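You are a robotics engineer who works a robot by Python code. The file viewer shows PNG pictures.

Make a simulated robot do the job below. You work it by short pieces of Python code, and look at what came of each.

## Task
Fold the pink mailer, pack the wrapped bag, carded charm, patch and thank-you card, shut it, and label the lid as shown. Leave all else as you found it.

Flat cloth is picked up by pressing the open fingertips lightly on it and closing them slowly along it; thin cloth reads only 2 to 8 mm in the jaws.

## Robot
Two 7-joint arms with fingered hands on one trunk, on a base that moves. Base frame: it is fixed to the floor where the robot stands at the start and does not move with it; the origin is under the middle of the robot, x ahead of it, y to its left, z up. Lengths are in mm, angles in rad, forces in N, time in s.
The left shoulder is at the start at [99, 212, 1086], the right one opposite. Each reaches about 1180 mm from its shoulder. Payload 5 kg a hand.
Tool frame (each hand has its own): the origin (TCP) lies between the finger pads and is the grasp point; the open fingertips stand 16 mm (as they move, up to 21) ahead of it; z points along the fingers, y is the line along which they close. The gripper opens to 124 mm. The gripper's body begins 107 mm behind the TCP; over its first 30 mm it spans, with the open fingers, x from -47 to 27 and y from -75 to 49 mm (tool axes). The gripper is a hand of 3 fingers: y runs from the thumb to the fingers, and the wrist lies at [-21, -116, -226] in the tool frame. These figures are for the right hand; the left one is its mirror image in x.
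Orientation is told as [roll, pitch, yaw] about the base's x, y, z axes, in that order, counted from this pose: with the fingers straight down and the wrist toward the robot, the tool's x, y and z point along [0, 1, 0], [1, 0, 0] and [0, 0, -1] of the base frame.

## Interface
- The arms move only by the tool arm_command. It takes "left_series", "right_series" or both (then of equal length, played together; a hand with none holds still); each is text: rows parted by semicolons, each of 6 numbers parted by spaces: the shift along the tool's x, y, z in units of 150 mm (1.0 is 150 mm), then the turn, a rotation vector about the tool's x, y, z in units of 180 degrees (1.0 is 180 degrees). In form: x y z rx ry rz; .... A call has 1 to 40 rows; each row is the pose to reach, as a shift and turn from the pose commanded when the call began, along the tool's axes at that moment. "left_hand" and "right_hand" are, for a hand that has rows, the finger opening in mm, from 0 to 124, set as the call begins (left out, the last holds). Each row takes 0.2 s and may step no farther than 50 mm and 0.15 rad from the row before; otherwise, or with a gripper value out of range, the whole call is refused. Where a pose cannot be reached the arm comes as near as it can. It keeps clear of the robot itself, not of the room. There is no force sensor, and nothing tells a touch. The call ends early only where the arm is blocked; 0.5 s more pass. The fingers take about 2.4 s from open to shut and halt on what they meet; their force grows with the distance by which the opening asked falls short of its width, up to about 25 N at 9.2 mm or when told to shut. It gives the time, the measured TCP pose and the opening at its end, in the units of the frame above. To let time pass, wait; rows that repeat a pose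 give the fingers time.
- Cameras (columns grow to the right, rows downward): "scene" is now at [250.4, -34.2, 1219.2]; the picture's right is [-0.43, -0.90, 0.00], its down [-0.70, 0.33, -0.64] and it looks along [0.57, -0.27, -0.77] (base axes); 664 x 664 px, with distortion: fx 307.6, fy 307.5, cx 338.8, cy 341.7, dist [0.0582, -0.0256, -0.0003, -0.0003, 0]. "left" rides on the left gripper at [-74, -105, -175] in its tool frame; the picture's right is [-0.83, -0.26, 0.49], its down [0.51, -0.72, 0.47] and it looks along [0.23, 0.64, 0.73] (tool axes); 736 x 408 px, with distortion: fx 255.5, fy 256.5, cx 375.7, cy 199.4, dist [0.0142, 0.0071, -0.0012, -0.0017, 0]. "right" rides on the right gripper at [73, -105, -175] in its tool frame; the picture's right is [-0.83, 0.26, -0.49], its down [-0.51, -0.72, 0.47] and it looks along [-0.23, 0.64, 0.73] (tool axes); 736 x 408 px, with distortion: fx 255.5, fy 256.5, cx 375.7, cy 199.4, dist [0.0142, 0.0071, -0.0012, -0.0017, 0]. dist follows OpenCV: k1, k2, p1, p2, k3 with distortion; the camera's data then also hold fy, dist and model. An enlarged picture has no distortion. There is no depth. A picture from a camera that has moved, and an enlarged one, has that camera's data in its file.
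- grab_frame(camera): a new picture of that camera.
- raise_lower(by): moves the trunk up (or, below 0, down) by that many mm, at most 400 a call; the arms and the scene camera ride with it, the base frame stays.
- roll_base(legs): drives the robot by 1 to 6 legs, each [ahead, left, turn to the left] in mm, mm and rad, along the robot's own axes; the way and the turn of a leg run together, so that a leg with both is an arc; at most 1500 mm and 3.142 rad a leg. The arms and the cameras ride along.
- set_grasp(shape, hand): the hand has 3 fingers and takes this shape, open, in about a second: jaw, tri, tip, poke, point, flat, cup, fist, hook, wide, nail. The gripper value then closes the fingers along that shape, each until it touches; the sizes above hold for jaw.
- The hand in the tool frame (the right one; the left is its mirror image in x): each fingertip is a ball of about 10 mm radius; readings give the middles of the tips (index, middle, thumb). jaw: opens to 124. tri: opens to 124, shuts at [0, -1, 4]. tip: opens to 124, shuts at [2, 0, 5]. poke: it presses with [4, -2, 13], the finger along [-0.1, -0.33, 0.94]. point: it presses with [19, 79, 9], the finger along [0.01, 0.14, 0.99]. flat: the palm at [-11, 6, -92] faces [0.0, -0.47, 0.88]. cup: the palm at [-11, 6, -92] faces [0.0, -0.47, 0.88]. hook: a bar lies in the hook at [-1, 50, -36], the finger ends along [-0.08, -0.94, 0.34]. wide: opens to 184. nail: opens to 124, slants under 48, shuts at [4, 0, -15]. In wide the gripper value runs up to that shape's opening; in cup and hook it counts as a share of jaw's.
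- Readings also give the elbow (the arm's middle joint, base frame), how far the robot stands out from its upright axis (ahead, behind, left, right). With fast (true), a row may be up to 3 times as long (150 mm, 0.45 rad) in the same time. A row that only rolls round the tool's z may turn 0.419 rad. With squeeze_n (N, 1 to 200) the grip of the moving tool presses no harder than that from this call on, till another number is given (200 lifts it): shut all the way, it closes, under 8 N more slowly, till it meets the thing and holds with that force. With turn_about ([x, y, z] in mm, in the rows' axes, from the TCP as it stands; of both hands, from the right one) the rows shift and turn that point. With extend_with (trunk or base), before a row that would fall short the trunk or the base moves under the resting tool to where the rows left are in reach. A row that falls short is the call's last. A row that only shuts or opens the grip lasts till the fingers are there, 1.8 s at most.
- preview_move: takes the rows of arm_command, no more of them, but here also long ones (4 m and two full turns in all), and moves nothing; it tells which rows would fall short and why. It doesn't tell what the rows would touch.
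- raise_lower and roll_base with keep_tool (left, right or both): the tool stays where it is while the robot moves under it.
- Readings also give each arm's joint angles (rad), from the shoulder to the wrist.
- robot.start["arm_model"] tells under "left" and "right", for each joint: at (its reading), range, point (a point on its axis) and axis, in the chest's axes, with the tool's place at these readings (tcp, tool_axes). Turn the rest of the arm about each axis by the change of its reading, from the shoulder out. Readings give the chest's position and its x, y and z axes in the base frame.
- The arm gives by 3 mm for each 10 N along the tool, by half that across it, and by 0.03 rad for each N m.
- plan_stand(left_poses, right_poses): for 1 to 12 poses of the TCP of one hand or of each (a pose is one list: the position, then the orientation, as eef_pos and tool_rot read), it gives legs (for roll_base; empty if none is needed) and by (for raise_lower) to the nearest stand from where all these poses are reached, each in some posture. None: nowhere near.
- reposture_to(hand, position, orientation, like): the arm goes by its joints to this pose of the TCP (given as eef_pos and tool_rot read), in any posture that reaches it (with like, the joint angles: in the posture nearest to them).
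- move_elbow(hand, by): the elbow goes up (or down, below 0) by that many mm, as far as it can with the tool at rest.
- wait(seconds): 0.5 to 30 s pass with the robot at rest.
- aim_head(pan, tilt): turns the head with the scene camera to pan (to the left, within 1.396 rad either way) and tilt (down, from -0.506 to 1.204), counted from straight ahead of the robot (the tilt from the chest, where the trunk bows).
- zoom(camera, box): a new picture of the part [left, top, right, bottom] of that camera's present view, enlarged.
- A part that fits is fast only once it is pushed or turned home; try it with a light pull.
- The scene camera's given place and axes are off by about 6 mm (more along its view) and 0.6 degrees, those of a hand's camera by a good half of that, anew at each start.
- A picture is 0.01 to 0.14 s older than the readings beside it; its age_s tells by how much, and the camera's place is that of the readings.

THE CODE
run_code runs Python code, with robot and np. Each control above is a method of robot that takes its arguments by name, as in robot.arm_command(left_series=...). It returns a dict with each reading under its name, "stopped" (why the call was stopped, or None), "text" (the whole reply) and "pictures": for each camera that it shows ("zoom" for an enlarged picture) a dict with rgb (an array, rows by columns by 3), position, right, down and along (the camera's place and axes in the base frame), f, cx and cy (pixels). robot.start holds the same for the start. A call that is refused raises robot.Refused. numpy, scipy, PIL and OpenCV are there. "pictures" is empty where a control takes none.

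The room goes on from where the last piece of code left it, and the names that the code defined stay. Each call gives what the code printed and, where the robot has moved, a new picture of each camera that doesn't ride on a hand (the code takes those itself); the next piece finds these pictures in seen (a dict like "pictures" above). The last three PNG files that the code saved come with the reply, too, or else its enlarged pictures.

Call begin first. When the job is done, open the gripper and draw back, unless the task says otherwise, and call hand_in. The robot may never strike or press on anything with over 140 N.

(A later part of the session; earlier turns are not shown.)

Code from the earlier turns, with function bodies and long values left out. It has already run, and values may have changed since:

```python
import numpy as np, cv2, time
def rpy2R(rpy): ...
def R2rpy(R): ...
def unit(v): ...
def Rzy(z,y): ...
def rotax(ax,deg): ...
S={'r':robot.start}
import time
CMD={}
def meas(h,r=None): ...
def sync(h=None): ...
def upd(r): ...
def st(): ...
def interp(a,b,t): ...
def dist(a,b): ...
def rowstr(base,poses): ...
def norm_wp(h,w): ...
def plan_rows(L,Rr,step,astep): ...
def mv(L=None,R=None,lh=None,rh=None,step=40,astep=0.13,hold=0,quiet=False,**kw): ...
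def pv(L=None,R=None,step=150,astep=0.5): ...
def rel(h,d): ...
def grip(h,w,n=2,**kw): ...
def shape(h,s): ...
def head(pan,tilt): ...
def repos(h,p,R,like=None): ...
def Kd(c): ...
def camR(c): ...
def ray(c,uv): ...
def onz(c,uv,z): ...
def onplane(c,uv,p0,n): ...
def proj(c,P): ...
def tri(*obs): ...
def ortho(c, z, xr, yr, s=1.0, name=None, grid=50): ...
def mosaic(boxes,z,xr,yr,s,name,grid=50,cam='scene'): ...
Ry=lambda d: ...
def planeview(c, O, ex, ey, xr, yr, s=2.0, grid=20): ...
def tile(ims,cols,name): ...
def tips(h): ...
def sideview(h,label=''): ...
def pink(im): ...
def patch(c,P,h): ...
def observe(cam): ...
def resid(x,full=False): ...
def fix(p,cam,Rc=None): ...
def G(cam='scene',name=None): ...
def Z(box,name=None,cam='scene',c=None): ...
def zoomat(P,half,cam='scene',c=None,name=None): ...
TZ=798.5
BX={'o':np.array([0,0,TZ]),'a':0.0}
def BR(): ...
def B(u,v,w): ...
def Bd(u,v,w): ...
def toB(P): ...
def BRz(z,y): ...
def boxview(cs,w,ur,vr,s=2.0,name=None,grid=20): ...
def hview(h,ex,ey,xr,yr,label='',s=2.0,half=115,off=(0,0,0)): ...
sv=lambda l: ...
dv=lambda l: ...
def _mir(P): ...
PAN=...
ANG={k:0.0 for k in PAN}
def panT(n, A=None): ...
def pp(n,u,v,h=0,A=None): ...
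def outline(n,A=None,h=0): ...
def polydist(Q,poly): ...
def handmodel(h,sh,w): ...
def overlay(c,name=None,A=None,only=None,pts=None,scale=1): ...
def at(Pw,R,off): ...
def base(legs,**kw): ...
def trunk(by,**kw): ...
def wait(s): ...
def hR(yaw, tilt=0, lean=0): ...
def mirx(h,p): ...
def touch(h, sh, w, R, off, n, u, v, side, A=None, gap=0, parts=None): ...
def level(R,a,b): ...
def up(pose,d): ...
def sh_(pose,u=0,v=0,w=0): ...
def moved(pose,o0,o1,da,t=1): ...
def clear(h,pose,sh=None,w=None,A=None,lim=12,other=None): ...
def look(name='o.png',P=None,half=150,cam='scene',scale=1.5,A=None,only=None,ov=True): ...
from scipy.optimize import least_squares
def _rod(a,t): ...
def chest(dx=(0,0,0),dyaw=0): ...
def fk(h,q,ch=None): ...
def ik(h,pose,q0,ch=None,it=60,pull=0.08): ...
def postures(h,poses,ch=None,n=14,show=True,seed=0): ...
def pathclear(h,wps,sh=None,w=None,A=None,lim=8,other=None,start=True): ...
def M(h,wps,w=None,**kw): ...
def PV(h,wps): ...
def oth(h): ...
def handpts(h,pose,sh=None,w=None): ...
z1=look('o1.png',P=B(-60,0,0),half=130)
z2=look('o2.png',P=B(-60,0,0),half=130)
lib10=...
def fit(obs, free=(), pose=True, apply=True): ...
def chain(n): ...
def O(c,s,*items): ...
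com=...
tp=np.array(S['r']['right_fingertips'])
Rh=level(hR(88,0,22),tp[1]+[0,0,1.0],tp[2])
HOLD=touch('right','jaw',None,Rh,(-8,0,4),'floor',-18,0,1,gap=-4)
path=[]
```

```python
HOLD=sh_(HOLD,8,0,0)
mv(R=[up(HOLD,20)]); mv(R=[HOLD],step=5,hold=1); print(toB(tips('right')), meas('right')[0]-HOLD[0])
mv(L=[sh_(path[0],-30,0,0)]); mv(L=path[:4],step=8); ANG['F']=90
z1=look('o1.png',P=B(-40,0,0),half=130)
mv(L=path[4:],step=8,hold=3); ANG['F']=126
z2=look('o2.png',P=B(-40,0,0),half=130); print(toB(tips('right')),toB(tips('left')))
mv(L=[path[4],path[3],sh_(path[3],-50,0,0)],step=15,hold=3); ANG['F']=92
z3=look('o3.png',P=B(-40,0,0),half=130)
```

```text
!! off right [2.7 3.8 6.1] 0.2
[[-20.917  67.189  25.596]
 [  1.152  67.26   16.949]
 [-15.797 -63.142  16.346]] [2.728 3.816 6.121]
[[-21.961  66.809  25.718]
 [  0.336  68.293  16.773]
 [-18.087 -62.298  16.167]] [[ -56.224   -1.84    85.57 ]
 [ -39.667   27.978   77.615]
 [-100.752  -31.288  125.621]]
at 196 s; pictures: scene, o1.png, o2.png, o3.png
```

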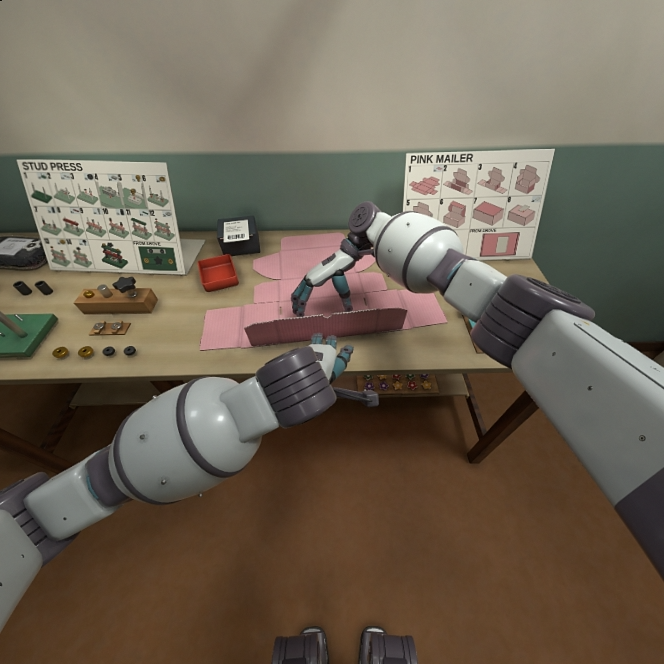

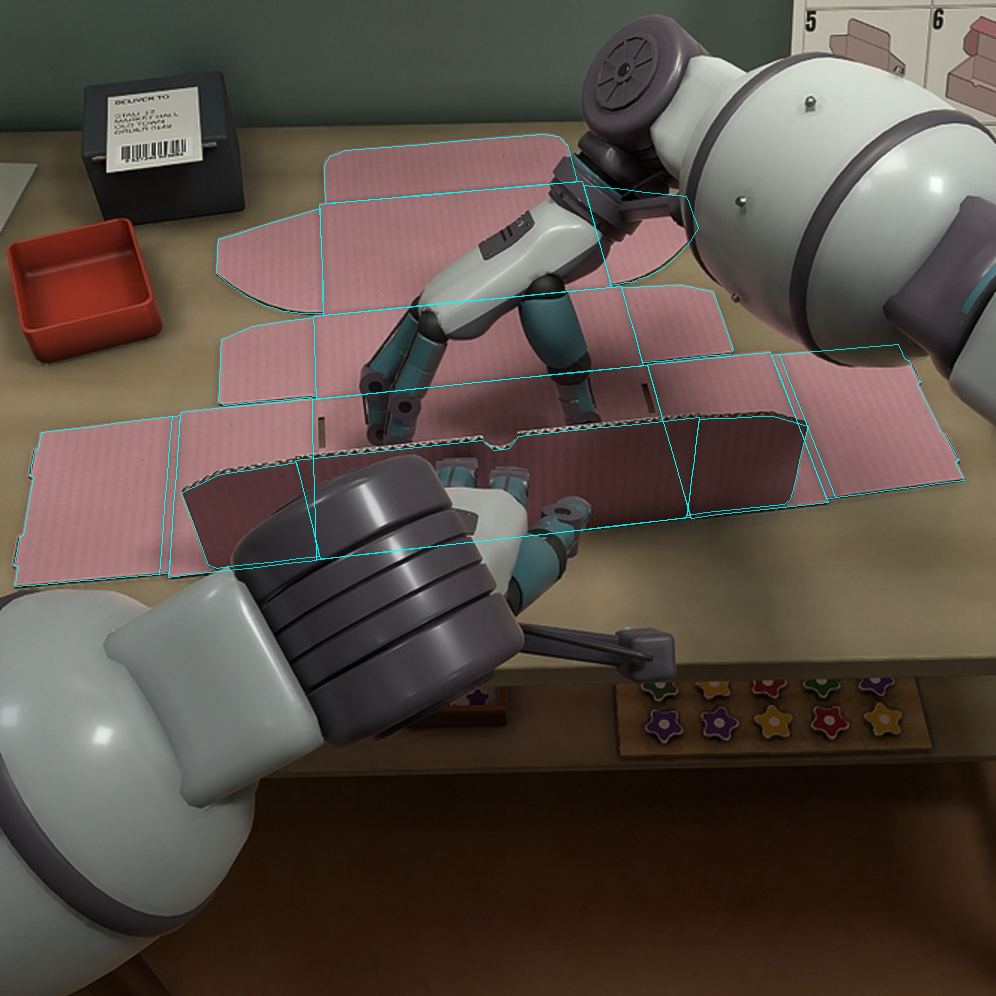

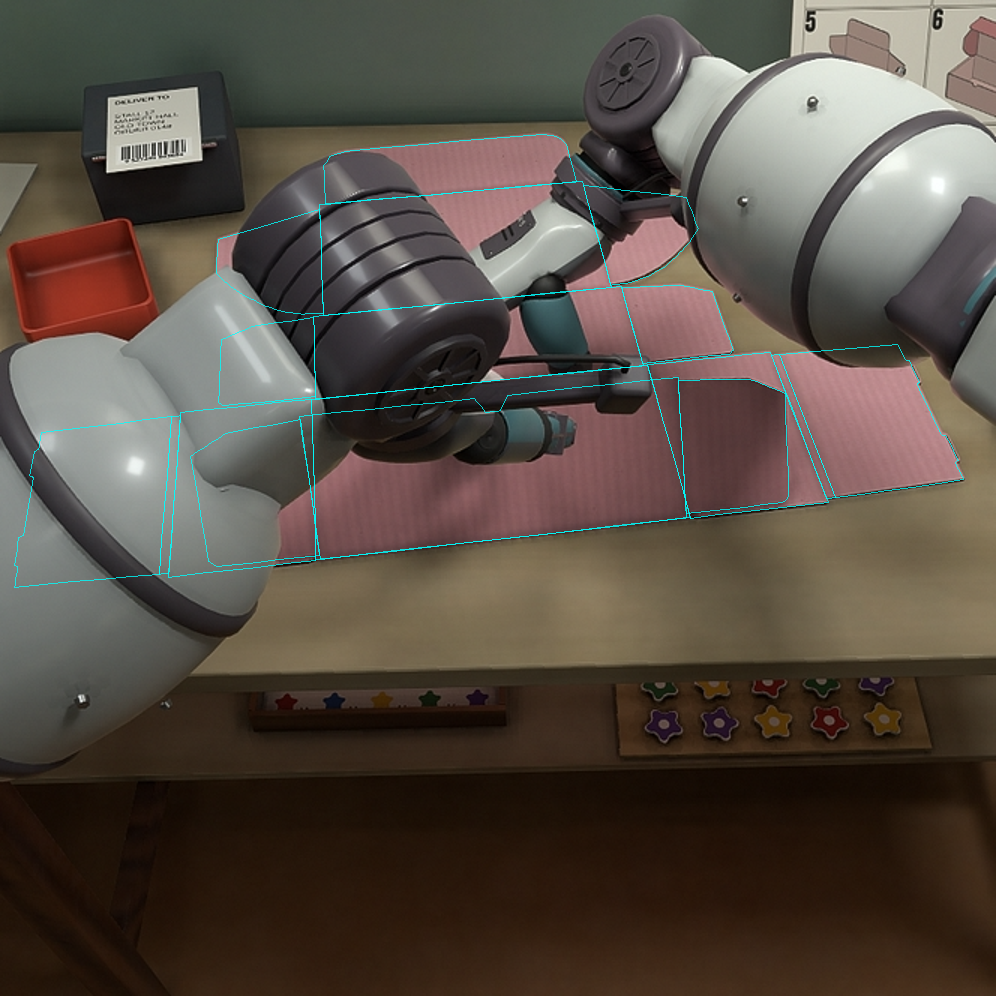

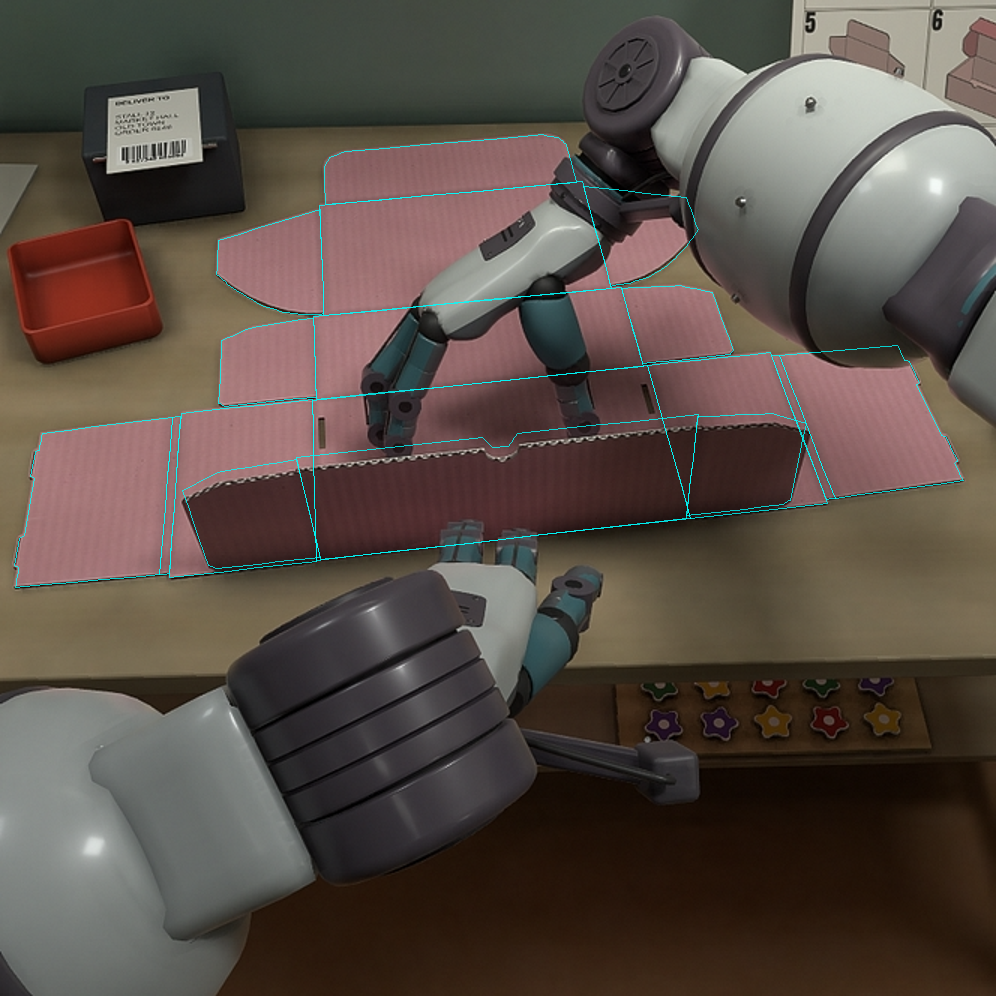

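```python
fit(O(z3,1.5,('F',-165,0,500,459),('eFL',-156.6,198.3,186,498),('eFR',-156.6,-198.3,808,433)),['F'],pose=False)
mv(L=[sh_(CMD['left'],-20,150,40)],R=[up(HOLD,130),sh_(HOLD,-30,-200,180)])
z=look(half=170); st()
```

```text
o [626.8 -44.8 798.5] a 7.77 {'F': np.float64(86.5)} res [1.8 2.8 1. ]
!! off left [  9.8 -33.2  -9.2] 0.3
!! off right [  2.  205.3 -49.3] 0.4
left p [323.7  61.3 886.7] z [-0.  0. -1.] y [ 1.   -0.01 -0.  ] w 0.2 flat err [  9.8 -33.2  -9.2] 0.3 elb [ 47. 481. 998.] q [ 0.81  0.9  -0.83  2.51  0.34 -1.63  1.13]
right p [610.3 -44.  946. ] z [-0.37  0.02 -0.93] y [-0.1   0.99  0.06] w 108.2 jaw err [  2.  205.3 -49.3] 0.4 elb [ 345. -391. 1129.] q [ 1.62  0.26 -1.16  0.96  1.9  -1.54 -0.93]
clock 197.4 base [-162.3, -92.5, -0.007] trunk [-472.0, 92.0]
at 197 s; pictures: scene, o.png
```

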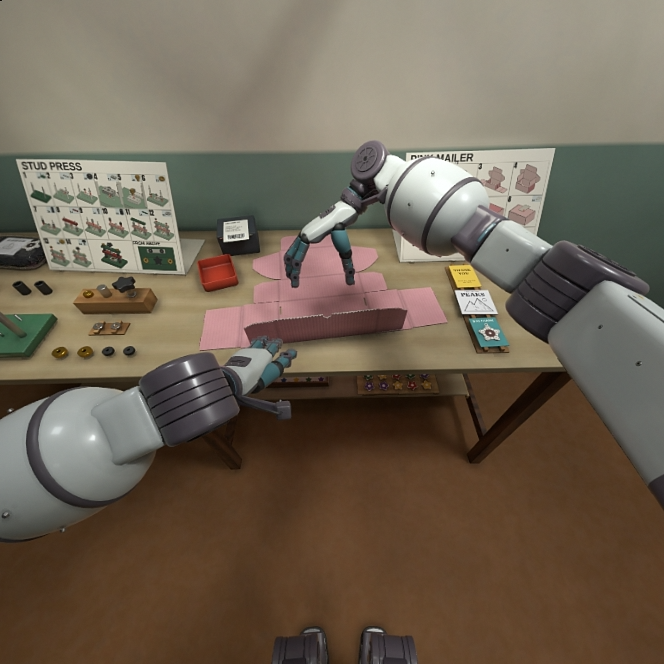

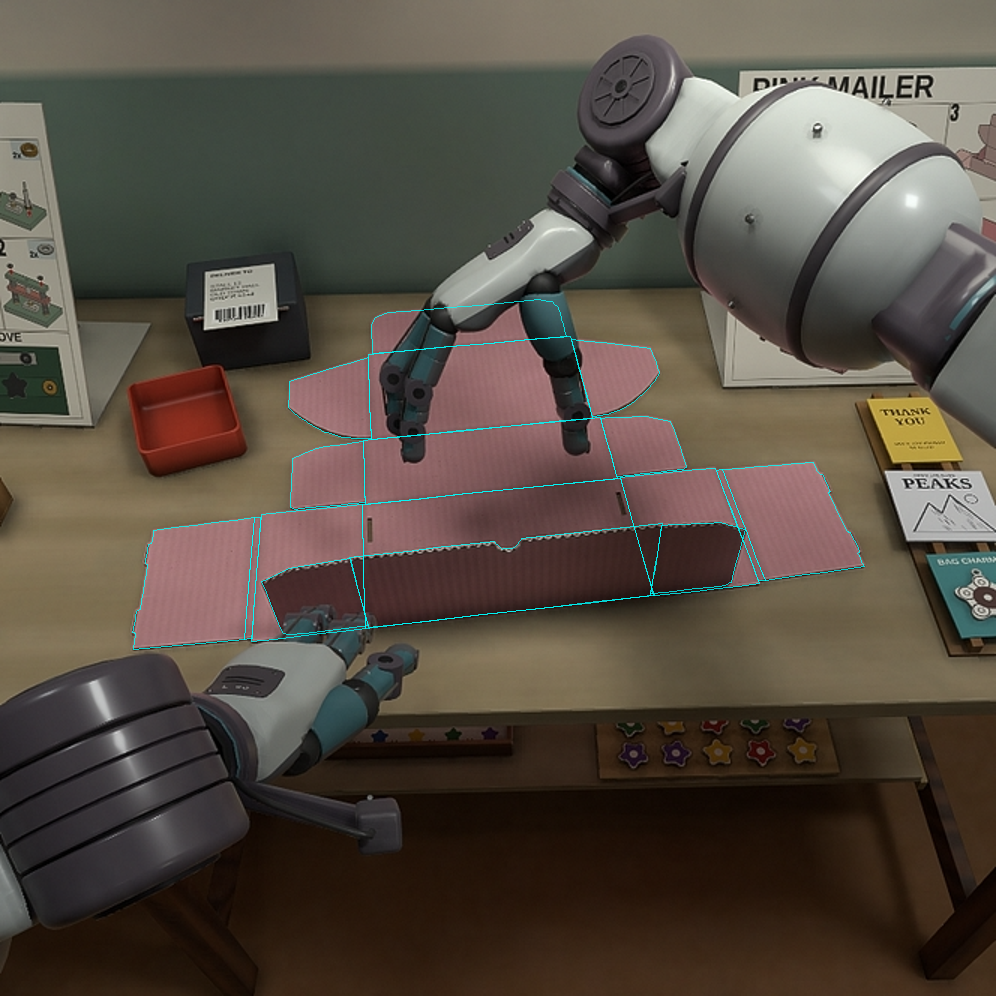

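```python
print(S['r']['text'][:500]); print([k for k in S['r']])
sync()
mv(R=[rel('right',[0,-5,5])]); st()
mv(L=[rel('left',[5,5,5])]); st()
```

```text
clock: 197.4
left_eef_pos: [323.7, 61.3, 886.7]
left_tool_rot: [0.004, 0.001, -0.006]
left_width: 0.2
left_shape: flat
left_fingertips: [[-15.7, 118.0, -29.7], [15.1, 131.5, -23.7], [-50.9, 69.1, -58.4]]
left_joint angles: [0.81, 0.895, -0.833, 2.512, 0.342, -1.634, 1.126]
left_elbow: [46.8, 481.0, 997.6]
left hand out of reach, approached as far as the arm can: row 4 (row 4: joint 4 at its end (1 is at the shoulder); short by 37.0 mm and 0.0 rad)
right_eef_pos: [610.3, -44.0, 946.0]
right_tool_
['stopped', 'text', 'clock', 'left_eef_pos', 'left_tool_rot', 'left_width', 'left_shape', 'left_fingertips', 'left_joint angles', 'left_elbow', 'left hand out of reach, approached as far as the arm can', 'right_eef_pos', 'right_tool_rot', 'right_width', 'right_shape', 'right_fingertips', 'right_joint angles', 'right_elbow', "left joints allow a turn about the tool's z of", "right joints allow a turn about the tool's z of", 'trunk travel left (down, up)', 'robot x, y, heading', 'stands out', 'chest position', 'chest axes', 'head pan, tilt', 'pictures']
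left p [323.9  61.3 886.9] z [-0.  0. -1.] y [ 1.   -0.01 -0.  ] w 0.2 flat err [0.2 0.  0.2] 0.0 elb [ 45. 479. 995.] q [ 0.81  0.9  -0.83  2.51  0.34 -1.64  1.13]
right p [610.7 -48.9 951.3] z [-0.37  0.03 -0.93] y [-0.1   0.99  0.07] w 108.2 jaw err [0.4 0.1 0.3] 0.2 elb [ 348. -398. 1135.] q [ 1.63  0.27 -1.16  0.96  1.91 -1.55 -0.93]
clock 197.9 base [-162.3, -92.4, -0.007] trunk [-472.0, 92.0]
left p [328.6  66.3 891. ] z [-0.  0. -1.] y [ 1.   -0.01 -0.  ] w 0.2 flat err [-0.1  0.  -0.7] 0.1 elb [  50.  480. 1001.] q [ 0.82  0.9  -0.82  2.5   0.36 -1.63  1.12]
right p [610.9 -48.5 951.3] z [-0.37  0.03 -0.93] y [-0.1   0.99  0.07] w 108.2 jaw err [0.6 0.5 0.3] 0.2 elb [ 348. -398. 1135.] q [ 1.63  0.27 -1.16  0.96  1.91 -1.55 -0.93]
clock 199.1 base [-162.3, -92.4, -0.007] trunk [-472.0, 92.0]
at 199 s; pictures: scene
```

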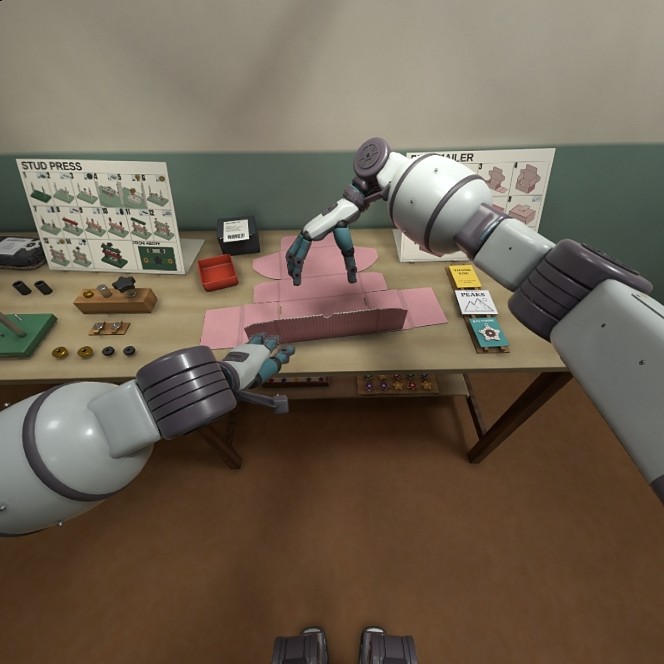

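```python
lib11=r'''
class Halt(Exception): pass
def mv(L=None,R=None,lh=None,rh=None,step=40,astep=0.13,hold=0,check=True,tol=7,**kw):
    rows=plan_rows(L,R,step,astep)
    for h in rows: rows[h]=rows[h]+[rows[h][-1]]*hold
    n=len(next(iter(rows.values()))); i=0
    while i<n:
        m=min(40,n-i)
        while m>1 and any(max(dist(CMD[h],q)[1] for q in rows[h][i:i+m])>2.9 for h in rows): m-=1
        a={h+'_series':rowstr(CMD[h],rows[h][i:i+m]) for h in rows}
        if check and any(max(dist(CMD[h],q)[0]+300*dist(CMD[h],q)[1] for q in rows[h][i:i+m])>12 for h in rows):
            t=robot.preview_move(**a)['text']
            if 'fall short' in t: raise Halt('PREVIEW (%d rows, from %d): '%(m,i)+t[:600])
        a.update(kw)
        if lh is not None and 'left' in rows: a['left_hand']=lh
        if rh is not None and 'right' in rows: a['right_hand']=rh
        r=upd(robot.arm_command(**a))
        short=[k+': '+str(r[k]) for k in r if 'out of reach' in k]
        if r['stopped'] or short:
            for h in rows: sync(h)
            st(); raise Halt('STOPPED %s %s'%(r['stopped'],short))
        for h in rows: CMD[h]=rows[h][i+m-1]
        i+=m
    for h in rows:
        d,a=dist(meas(h),CMD[h])
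        if d>tol or a>0.05: print('!! off',h,(meas(h)[0]-CMD[h][0]).round(1),round(np.degrees(a),1))
    return True
def grip(h,w,n=1,**kw):
    for k in range(3):
        w0=S['r'][h+'_width']
        M(h,[CMD[h]],w,hold=n-1,**kw)
        if abs(S['r'][h+'_width']-w)<4.5 or abs(S['r'][h+'_width']-w0)<1.5: break
    return S['r'][h+'_width']
'''
open('/workdir/lib11.py','w').write(lib11); exec(lib11)
mv(R=[sh_(CMD['right'],-20,-220,60)])
mv(L=[(B(-140,90,160),hR(-10,-8))])
shape('left','jaw'); grip('left',60)
Rg=hR(0,-3.5)
PG=at(pp('F',-140,32),Rg,(0,0,4))
print(clear('left',PG),pathclear('left',[up(PG,90),PG]))
mv(L=[up(PG,90),PG],step=25); 
print(grip('left',0), S['r']['left_fingertips']); st()
z=look(half=170)
```

```text
{} {}
0.0 [[-7.2, 7.0, 6.0], [14.6, 8.9, 4.4], [0.3, -13.6, 4.2]]
left p [543.5 -23.  865.6] z [-0.06 -0.01 -1.  ] y [ 0.99  0.14 -0.06] w 0.0 jaw err [ 1.8  1.1 -0.2] 0.2 elb [200. 333. 971.] q [ 1.12  0.52 -0.9   1.92  0.38 -1.64  1.06]
right p [ 622.8 -272.4 1009.2] z [-0.37  0.02 -0.93] y [-0.1   0.99  0.06] w 108.2 jaw err [ 2.6 -2.7 -1.8] 0.3 elb [ 314. -515. 1173.] q [ 1.68  0.53 -1.1   0.97  1.98 -1.76 -1.07]
clock 210.6 base [-162.3, -92.4, -0.007] trunk [-472.0, 92.0]
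at 211 s; pictures: scene, o.png
```

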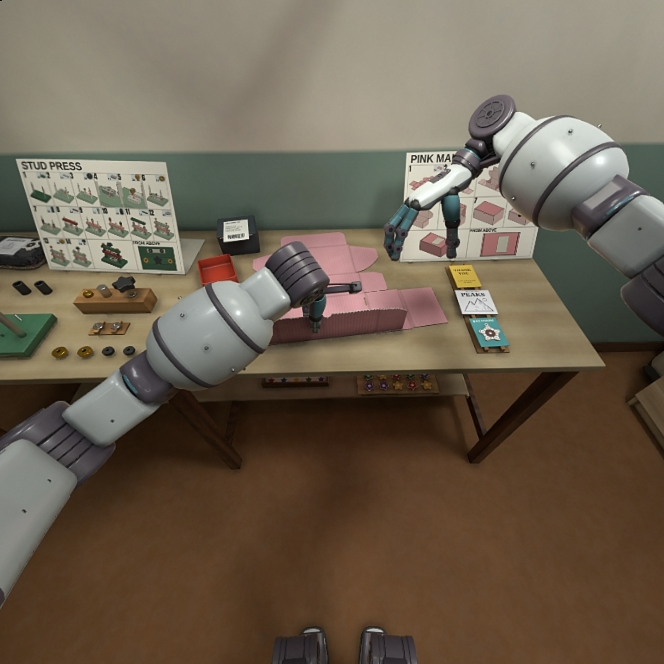

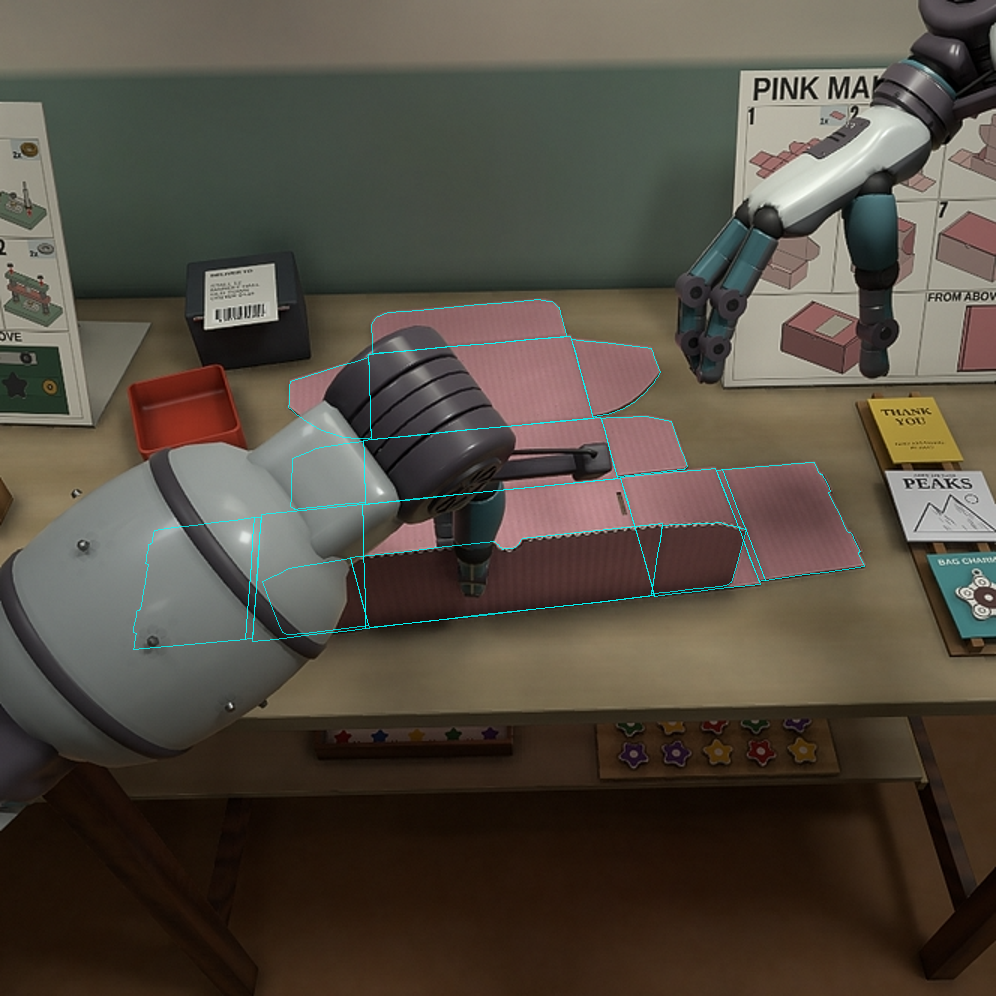

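```python
o0=BX['o'].copy(); o1=np.array([540,-45,TZ]); da=1.6-BX['a']
L0=up(CMD['left'],2); ts=np.linspace(0,1,10)
mv(L=[moved(L0,o0,o1,da,t) for t in ts])
BX['o']=o1; BX['a']+=da
z=look(half=170)
lib12=r'''
def flatR(ax,palm):
    a=unit(Bd(*ax)); n=Bd(*palm); n=unit(n-a*(n@a)); at_=unit([0,0.83,0.55]); nt=unit([0,-0.55,0.83])
    return np.array([a,n,np.cross(a,n)]).T@np.array([at_,nt,np.cross(at_,nt)])
def dirv(yaw,dip): return np.array([np.cos(np.radians(yaw))*np.cos(np.radians(dip)),np.sin(np.radians(yaw))*np.cos(np.radians(dip)),-np.sin(np.radians(dip))])
'''
open('/workdir/lib12.py','w').write(lib12); exec(lib12)
A={'B':130,'lid':4}
res=[]
for sh,tilts in (('point',(15,24)),('flat',(10,20)),('poke',(0,30,50)),('jaw',(20,40,55))):
  for tilt in tilts:
    for lean in (-25,0,25):
      for yaw in (-90,-80):
        for v in (0,50):
          best=None
          for u in range(-60,10,6):
            tipo={'point':(-20,84,2),'flat':(15,125,-18),'poke':(-4,2,4),'jaw':(0,0,4)}[sh]
            P=touch('left',sh,0,hR(yaw,tilt,lean),tipo,'floor',u,v,1)
            cl=clear('left',P,sh,0,A,lim=40); m=min(x[0] for k,x in cl.items() if k not in('floor','table','oL','sL','iL'))
            if best is None or m>best[0]: best=(m,sh,tilt,lean,yaw,v,u,cl['floor'][1])
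          res.append(best)
res.sort(key=lambda r:-r[0])
for r_ in res[:25]: print(r_)
```

```text
(0.5, 'flat', 20, -25, -80, 50, -12, 'middle')
(0.2, 'flat', 20, 0, -90, 50, 0, 'middle')
(-0.5, 'point', 24, 25, -90, 50, -18, 'index')
(-0.7, 'point', 24, 0, -80, 50, -42, 'index')
(-1.5, 'flat', 20, -25, -80, 0, -12, 'middle')
(-1.7, 'point', 24, 0, -90, 50, -60, 'index')
(-3.0, 'flat', 20, 0, -90, 0, 0, 'middle')
(-3.1, 'poke', 50, 0, -90, 50, -60, 'thumb')
(-3.4, 'flat', 10, -25, -80, 50, -18, 'middle')
(-3.5, 'point', 15, 25, -90, 50, -30, 'index')
(-3.5, 'flat', 20, 0, -80, 0, 6, 'middle')
(-3.5, 'flat', 20, 0, -80, 50, 6, 'middle')
(-3.9, 'poke', 50, 0, -90, 0, -60, 'thumb')
(-4.4, 'flat', 10, 25, -90, 0, 6, 'index')
(-4.4, 'flat', 10, 25, -90, 50, 6, 'index')
(-4.4, 'flat', 20, 25, -90, 50, 6, 'thumb')
(-4.8, 'point', 24, 25, -90, 0, -12, 'index')
(-5.4, 'point', 24, 0, -80, 0, -48, 'index')
(-5.4, 'flat', 10, 0, -80, 50, 6, 'middle')
(-5.8, 'flat', 20, -25, -90, 50, -30, 'middle')
(-6.1, 'flat', 20, 25, -90, 0, 6, 'thumb')
(-6.4, 'jaw', 55, 0, -90, 0, -60, 'thumb')
(-6.4, 'jaw', 55, 0, -90, 50, -60, 'thumb')
(-6.5, 'point', 24, 25, -80, 50, 6, 'index')
(-7.6, 'point', 24, -25, -80, 50, -60, 'middle')
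at 213 s; pictures: scene, o.png
```

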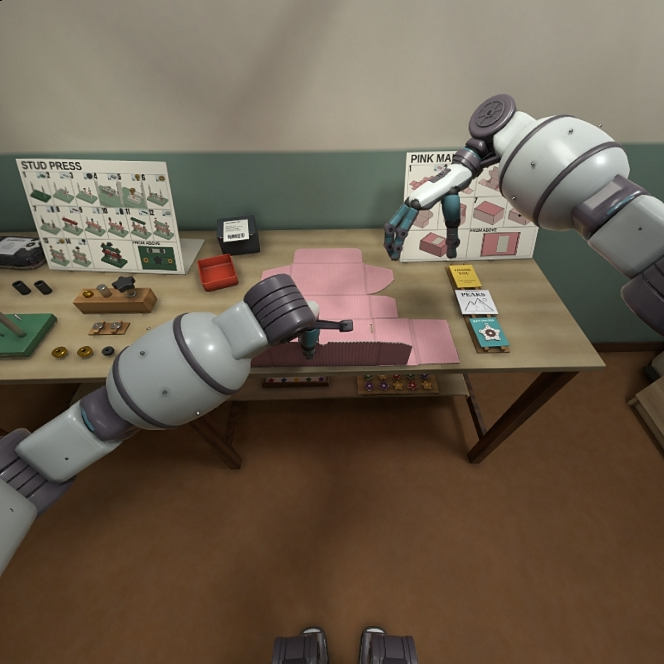

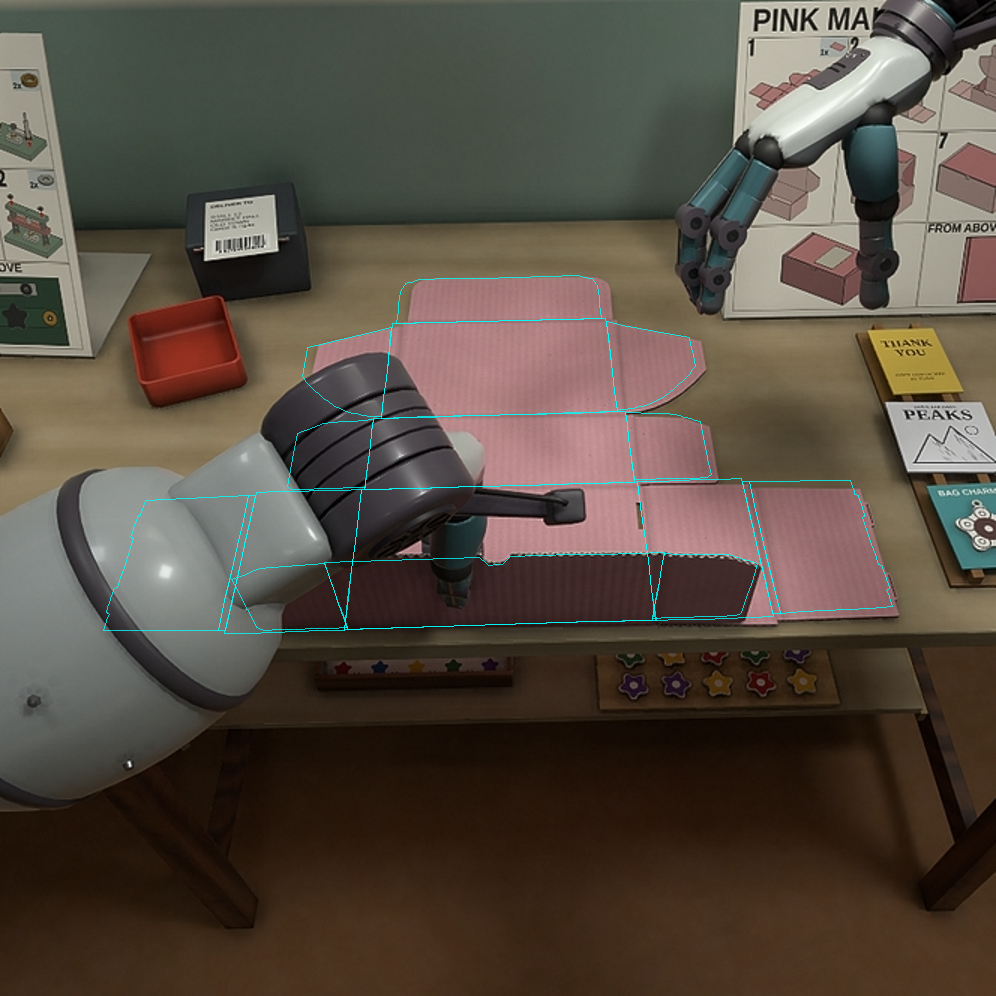

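```python
fit(O(z,1.5,('iR',-72,-326.7,898,616),('iR',72,-326.7,859,489),('wR',241,-205,703,370),('wR',288,-205,704,341),('lid',325.5,-117.5,617,321),('wL',288,205,316,346),('floor',41,-121.8,639,515)))
def backpose(th,u=163,v=-98,gap=0):
    roll=0.72*th; yaw=90+min(th,60)/60*12; dip=np.interp(th,[0,30,60,130],[19,17,17,25])
    R=flatR(dirv(yaw,dip),(-np.sin(np.radians(roll)),0,np.cos(np.radians(roll))))
    P=at(pp('B',u,v,-12.4-gap,{'B':th}),R,(-15,125,-18))
    return P
BP=[]
for th in [18,25,35,50,65,80,95,110,120,130]:
    P=backpose(th); BP.append(P); print(th,toB(P[0]).round(),'wrist',(P[0]+P[1]@np.array([-21,-116,-226])).round(),clear('right',P,'flat',0,{'B':th},lim=6))
o=postures('right',BP,n=25)
```

```text
o [536.9 -48.3 798.5] a 0.19 {} res [0.7 0.5 2.5 4.  0.8 1.7 1.1]
18 [ 162. -162.  126.] wrist [ 724. -458.  872.] {'B': (0.0, 'middle'), 'lid': (4.5, 'middle'), 'eBR': (-2.9, 'middle'), 'wR': (-12.4, 'thumb'), 'table': (0.9, 'middle')}
25 [ 153. -164.  135.] wrist [ 733. -457.  880.] {'B': (-0.0, 'middle'), 'lid': (4.5, 'middle'), 'eBR': (1.2, 'middle'), 'wR': (-12.2, 'thumb')}
35 [ 140. -166.  146.] wrist [ 743. -455.  894.] {'B': (0.0, 'middle'), 'lid': (4.5, 'middle'), 'wR': (-14.6, 'thumb')}
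50 [ 117. -171.  160.] wrist [ 753. -450.  915.] {'B': (-0.0, 'middle'), 'lid': (4.5, 'middle'), 'wR': (-3.4, 'thumb')}
65 [  91. -176.  168.] wrist [ 752. -445.  936.] {'B': (-0.0, 'middle'), 'lid': (4.5, 'middle')}
80 [  60. -178.  171.] wrist [ 736. -440.  960.] {'B': (-0.0, 'middle'), 'lid': (4.5, 'middle')}
95 [  29. -182.  166.] wrist [ 718. -435.  978.] {'B': (0.0, 'middle'), 'lid': (4.5, 'middle')}
110 [  -0. -186.  155.] wrist [ 697. -429.  991.] {'B': (-0.0, 'middle'), 'lid': (4.5, 'middle')}
120 [ -17. -189.  144.] wrist [ 684. -425.  997.] {'B': (0.0, 'middle'), 'lid': (4.5, 'middle')}
130 [ -33. -192.  130.] wrist [ 670. -421. 1000.] {'B': (0.0, 'middle'), 'lid': (4.5, 'middle')}
at 213 s; pictures: none, as the robot has not moved
```

```python
def backpose(th,u=163,v=-98,gap=0):
    roll=np.interp(th,[0,30,60,130],[0,0,30,90]); yaw=90+min(th,60)/60*8; dip=np.interp(th,[0,30,60,130],[20,20,20,28])
    R=flatR(dirv(yaw,dip),(-np.sin(np.radians(roll)),0,np.cos(np.radians(roll))))
    return at(pp('B',u,v,-12.4-gap,{'B':th}),R,(-15,125,-18))
THS=[27,35,50,65,80,95,110,120,130]
BP=[backpose(th) for th in THS]
for th,P in zip(THS,BP): print(th,'wrist',(P[0]+P[1]@np.array([-21,-116,-226])).round(),clear('right',P,'flat',0,{'B':th},lim=6))
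INS=sh_(BP[0],0,-125,0)
HL1=touch('left','jaw',110,level(hR(-90,0,20),(15,64,6),(0,-66,3.5)),(8,0,4),'floor',22,-5,1)
print(toB(HL1[0]),HL1[1][:,2],[clear('left',HL1,'jaw',110,{'B':t,'lid':3},lim=10) for t in (100,112)])
HL2=touch('left','point',0,hR(-85,24,0),(-20,84,2),'floor',-48,50,1)
print(clear('left',HL2,'point',0,{'B':130,'lid':3}))
t0=time.time()
for dx,dy,dyaw in [(100,0,0),(100,0,20),(160,0,20),(120,-60,15)]:
    ch=chest((dx,dy,0),dyaw); print('==',dx,dy,dyaw)
    for h,ps in (('left',[CMD['left'],up(CMD['left'],140)]),('left',[HL1,HL2]),('right',[INS]+BP[::2])):
        o=postures(h,ps,ch,n=8,show=False)
        for x in o[:2]: print(h,'%.2f'%x[0],x[1].round(2),x[2].round())
print(time.time()-t0)
```

```text
27 wrist [ 711. -456.  898.] {'B': (-0.0, 'middle'), 'lid': (4.5, 'middle'), 'eBR': (-6.1, 'middle'), 'wR': (-12.2, 'thumb')}
35 wrist [ 716. -456.  908.] {'B': (0.0, 'middle'), 'lid': (4.5, 'middle'), 'eBR': (-2.3, 'middle'), 'wR': (-9.0, 'thumb')}
50 wrist [ 725. -453.  928.] {'B': (-0.0, 'middle'), 'lid': (4.5, 'middle'), 'wR': (-1.2, 'thumb')}
65 wrist [ 724. -449.  949.] {'B': (-0.0, 'middle'), 'lid': (4.5, 'middle')}
80 wrist [ 711. -443.  972.] {'B': (-0.0, 'middle'), 'lid': (4.5, 'middle')}
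95 wrist [ 694. -437.  991.] {'B': (0.0, 'middle'), 'lid': (4.5, 'middle')}
110 wrist [ 675. -431. 1004.] {'B': (-0.0, 'middle'), 'lid': (4.5, 'middle')}
120 wrist [ 662. -426. 1010.] {'B': (0.0, 'middle'), 'lid': (4.5, 'middle')}
130 wrist [ 650. -421. 1014.] {'B': (0.0, 'middle'), 'lid': (4.5, 'middle')}
[13.117 -5.022 22.947] [ 0.34   0.021 -0.94 ] [{'floor': (-0.0, 'index'), 'table': (2.8, 'index')}, {'floor': (-0.0, 'index'), 'lid': (-26.6, 'wrist'), 'tuck': (-40.8, 'wrist'), 'wL': (-17.7, 'wrist'), 'table': (2.8, 'index')}]
{'floor': (-0.0, 'index'), 'F': (9.4, 'thumb'), 'lid': (9.7, 'middle'), 'eFL': (5.9, 'thumb'), 'wL': (-1.7, 'palm2'), 'oL': (1.8, 'middle'), 'table': (2.8, 'index')}
== 100 0 0
left 0.06 [ 1.14  0.75 -1.17  2.36 -2.73  1.7  -1.81] [ 257.  426. 1012.]
left 0.06 [ 1.7   0.79 -1.78  2.36 -2.58  1.5  -1.43] [ 344.  440. 1175.]
left 0.50 [ 0.76  0.47 -0.56  2.02 -2.25  1.35  2.24] [178. 325. 883.]
left 0.50 [ 1.31  0.81 -1.3   2.02  1.06 -0.85 -0.54] [ 283.  447. 1068.]
right 0.14 [ 1.18  0.69 -0.84  0.92 -0.57  1.56 -1.81] [ 285. -583. 1020.]
== 100 0 20
left 0.24 [ 1.73  0.42 -1.78  2.19 -2.52  1.43 -1.58] [ 274.  434. 1162.]
left 0.24 [ 1.45  0.44 -1.5   2.19  0.51 -1.58  1.33] [ 228.  425. 1056.]
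left 0.70 [ 1.44  0.42 -1.45  1.82  1.17 -0.89 -0.71] [ 233.  416. 1052.]
left 0.67 [ 1.03  0.26 -0.95  1.82 -2.18  1.28  2.2 ] [163. 322. 912.]
right 0.34 [ 0.59  0.79  0.08  1.14  2.31 -1.64  1.5 ] [ 273. -554.  956.]
right 0.15 [ 0.65  1.04 -0.39  1.14 -0.43  1.48 -1.86] [ 293. -614. 1040.]
== 160 0 20
left 0.10 [ 1.74  0.44 -1.84  2.32 -2.57  1.5  -1.47] [ 329.  441. 1164.]
left 0.10 [ 1.46  0.47 -1.58  2.32  0.48 -1.64  1.43] [ 278.  438. 1060.]
left 0.54 [ 0.93  0.31 -0.92  1.97 -2.24  1.33  2.24] [178. 327. 888.]
left 0.54 [ 1.39  0.48 -1.45  1.97  1.06 -0.92 -0.6 ] [ 264.  437. 1040.]
right 0.38 [ 0.39  0.77  0.21  1.34  2.31 -1.6   1.53] [ 270. -574.  941.]
right 0.20 [ 0.39  1.07 -0.21  1.34 -0.41  1.4  -1.88] [ 298. -647. 1044.]
== 120 -60 15
left 0.12 [ 1.68  0.67 -1.75  2.31 -2.57  1.42 -1.62] [ 256.  431. 1159.]
left 0.11 [ 1.33  0.67 -1.37  2.31  0.49 -1.57  1.27] [ 201.  415. 1046.]
left 0.58 [ 0.91  0.41 -0.77  1.93 -2.14  1.33  2.14] [149. 297. 900.]
left 0.58 [ 1.39  0.64 -1.39  1.93  1.2  -0.87 -0.74] [ 224.  409. 1062.]
right 0.41 [ 0.65  0.71 -0.05  1.27  2.26 -1.53  1.55] [ 270. -603.  934.]
right 0.26 [ 0.66  0.74 -0.1   1.26 -0.83  1.5  -1.62] [ 272. -614.  944.]
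3.5014514923095703
at 213 s; pictures: none, as the robot has not moved
```

```python
mv(R=[(np.array([520,-480,1050.]),hR(50))])
cA=G('scene'); zA=zoomat([680,-490,815],60,c=cA,name='z1.png')
keepL=CMD['left']
base([[112,-48,np.radians(18)]],keep_tool='left'); print(meas('left')[0]-keepL[0]); st()
head(-0.4,0.9)
cB=G('right'); zB=zoomat([680,-490,815],150,cam='right',c=cB,name='z2.png')
```

```text
[ 1.784  2.389 -0.778]
left p [459.4 -12.9 867. ] z [-0.06 -0.   -1.  ] y [ 1.    0.04 -0.06] w 0.0 jaw err [0. 0. 0.] 0.0 elb [156. 359. 935.] q [ 1.04  0.46 -1.1   2.26  0.33 -1.72  1.  ]
right p [ 727.3 -277.7 1049.4] z [-0. -0. -1.] y [ 0.36  0.93 -0.  ] w 108.2 jaw err [0. 0. 0.] 0.0 elb [ 370. -679. 1222.] q [ 1.51  1.28 -1.02  1.79  1.74 -1.11 -0.46]
clock 218.9 base [-44.4, -117.2, 0.313] trunk [-472.0, 92.0]
at 220 s; pictures: scene, z1.png, z2.png
```

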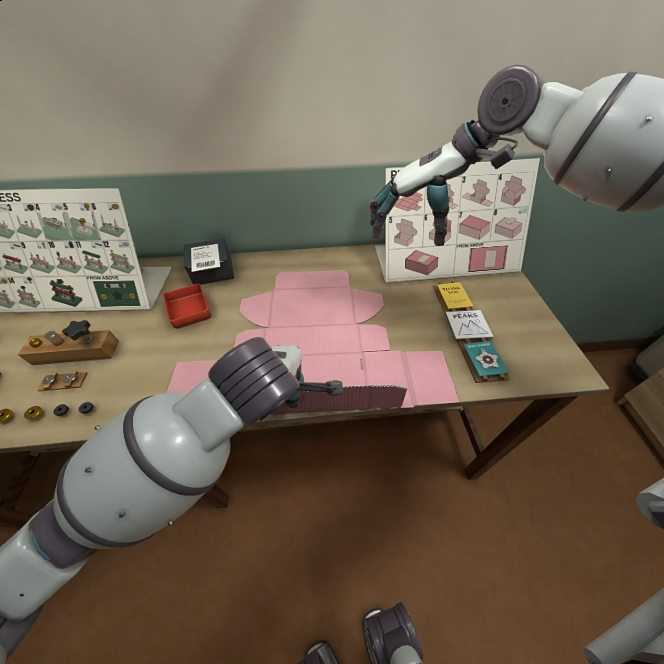

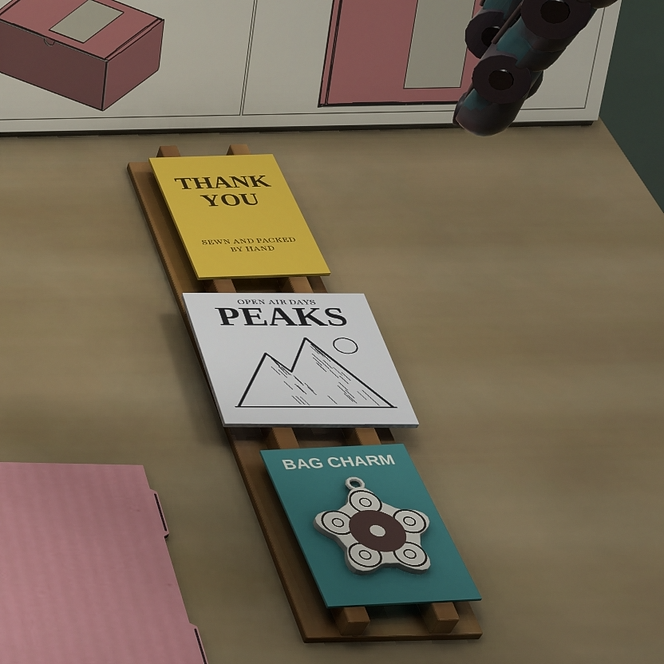

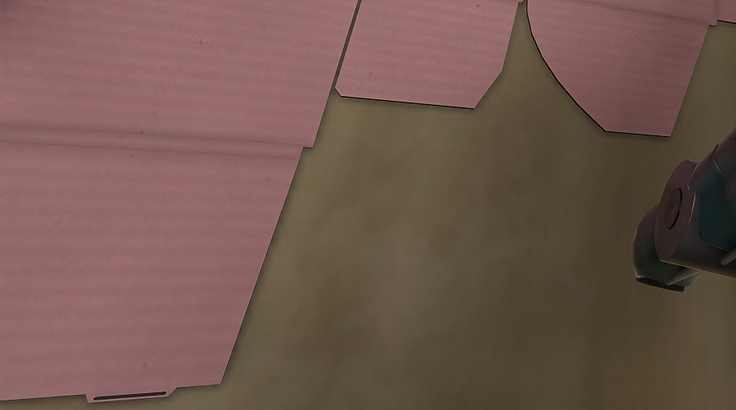

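```python
shape('right','flat'); print(S['r']['right_fingertips'])
ST=sh_(INS,-110,-20,150)
print(ST[0], (ST[0]+ST[1]@np.array([-21,-116,-226])).round())
o=postures('right',[ST,sh_(INS,0,0,60),INS]+BP,n=25)
print(PV('right',[ST]))
```

```text
[[15.7, 116.5, -26.6], [-15.0, 128.6, -21.0], [59.9, 63.6, -55.6]]
[ 606.006 -349.856 1088.661] [ 602. -601. 1048.]
right margin 0.39 q [ 0.28  0.74  0.46  1.75  2.31 -1.54  1.89] elbow [ 173. -621.  936.] 
right margin 0.22 q [ 0.2   0.87  0.39  1.75 -0.71  1.43 -1.37] elbow [ 168. -665.  981.] 
right margin 0.21 q [-0.1   1.31  0.23  1.75 -0.2   1.21 -1.83] elbow [ 200. -750. 1163.] 
right margin 0.18 q [ 1.32  1.6  -1.44  1.75  0.13  1.2  -2.13] elbow [ 249. -750. 1271.] 
right margin 0.16 q [ 1.68  1.6  -1.79  1.75  0.12  1.2  -2.12] elbow [ 247. -751. 1267.] 
right margin 0.09 q [-0.28  2.03 -0.28  1.75 -2.49 -1.39  0.53] elbow [ 363. -664. 1416.] 
every row is in reach
at 221 s; pictures: scene
```

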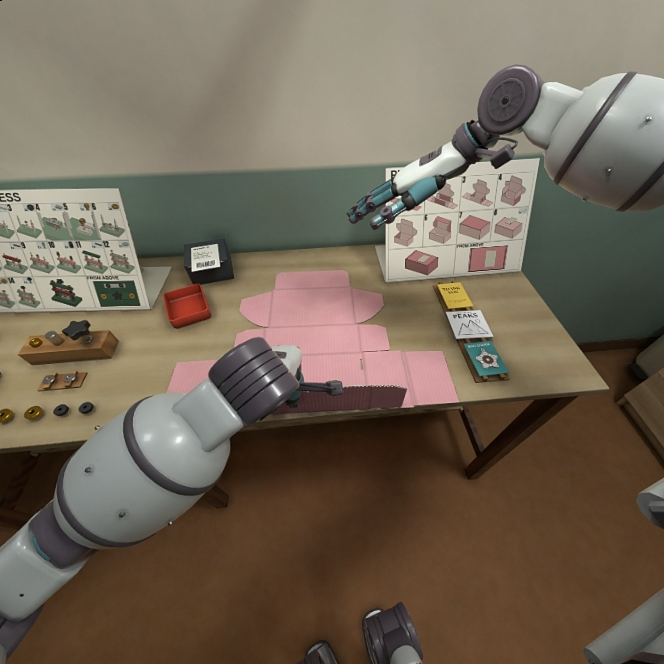

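```python
tipST=ST[0]+ST[1]@np.array([-15,125,-18])
def Rroll(roll,yaw=90,dip=20): return flatR(dirv(yaw,dip),(-np.sin(np.radians(roll)),0,np.cos(np.radians(roll))))
wps=[at(tipST+np.array([0,0,40]),Rroll(r,90,25),(-15,125,-18)) for r in (160,110,60)]+[ST]
print(PV('right',wps+[sh_(INS,0,0,60),INS]+BP))
print(pathclear('right',wps,other=oth('left')))
mv(R=wps); st()
print(PV('right',[sh_(INS,0,0,60),INS]+BP))
```

```text
every row is in reach
{}
left p [459.9 -12.9 866.9] z [-0.06 -0.   -1.  ] y [ 1.    0.04 -0.06] w 0.0 jaw err [ 0.5  0.  -0.1] 0.1 elb [153. 364. 937.] q [ 1.04  0.46 -1.1   2.26  0.33 -1.72  1.  ]
right p [ 607.  -349.2 1087.1] z [-0.05  0.8   0.6 ] y [-0.04  0.6  -0.8 ] w 0.0 flat err [ 1.   0.7 -1.6] 0.3 elb [ 170. -696. 1023.] q [ 0.13  0.98  0.33  1.75  2.55 -1.35  1.67]
clock 230.3 base [-44.3, -117.2, 0.313] trunk [-472.0, 92.0]
every row is in reach
at 230 s; pictures: scene
```

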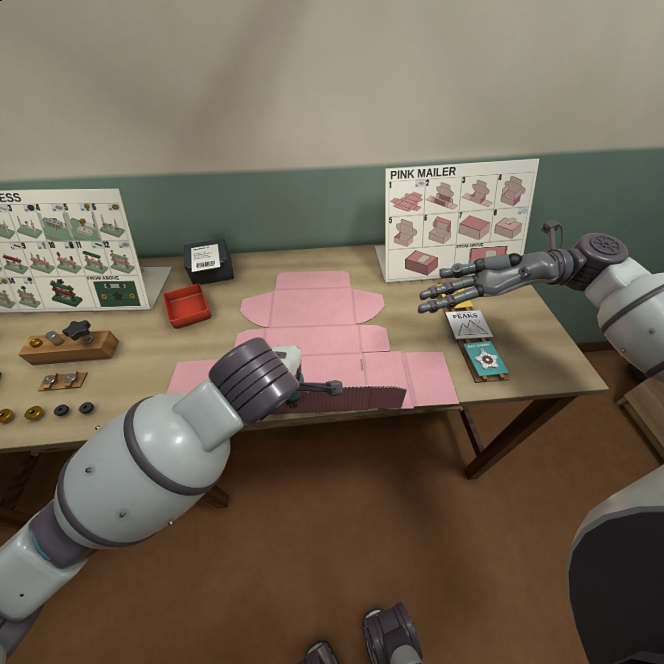

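```python
mv(R=[sh_(INS,0,0,70)]); st()
el=S['r']['right_elbow'][2]
if el<1060:
    upd(robot.move_elbow(hand='right',by=1080-el)); st()
PIN0=CMD['left']
Pup=(PIN0[0]+Bd(18,0,135),rotax(Bd(0,1,0),12)@PIN0[1])
print(PV('left',[Pup]))
mv(L=[Pup],step=12,hold=2)
z=look(P=B(120,-120,30),half=110,ov=False,name='o.png')
c=G('right','r.png')
```

```text
left p [459.8 -12.9 866.9] z [-0.06 -0.   -1.  ] y [ 1.    0.04 -0.06] w 0.0 jaw err [ 0.4  0.  -0.1] 0.1 elb [153. 364. 937.] q [ 1.04  0.46 -1.1   2.26  0.33 -1.72  1.  ]
right p [ 715.4 -327.5 1008.7] z [-0.05  0.8   0.59] y [-0.04  0.59 -0.81] w 0.0 flat err [-0.5  2.   0. ] 0.2 elb [ 270. -628.  990.] q [ 0.55  0.9  -0.03  1.37  2.44 -1.46  1.58]
clock 232.1 base [-44.3, -117.2, 0.313] trunk [-472.0, 92.0]
left p [459.7 -13.1 866.6] z [-0.06 -0.   -1.  ] y [ 1.    0.04 -0.06] w 0.0 jaw err [ 0.3 -0.2 -0.4] 0.1 elb [153. 364. 937.] q [ 1.04  0.46 -1.1   2.26  0.33 -1.72  1.  ]
right p [ 715.3 -327.5 1008.2] z [-0.05  0.8   0.59] y [-0.04  0.59 -0.8 ] w 0.0 flat err [-0.6  2.  -0.5] 0.2 elb [ 295. -677. 1075.] q [ 0.65  1.12 -0.41  1.37  2.78 -1.34  1.36]
clock 233.3 base [-44.3, -117.2, 0.313] trunk [-472.0, 92.0]
every row is in reach
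at 236 s; pictures: scene, o.png, r.png
```

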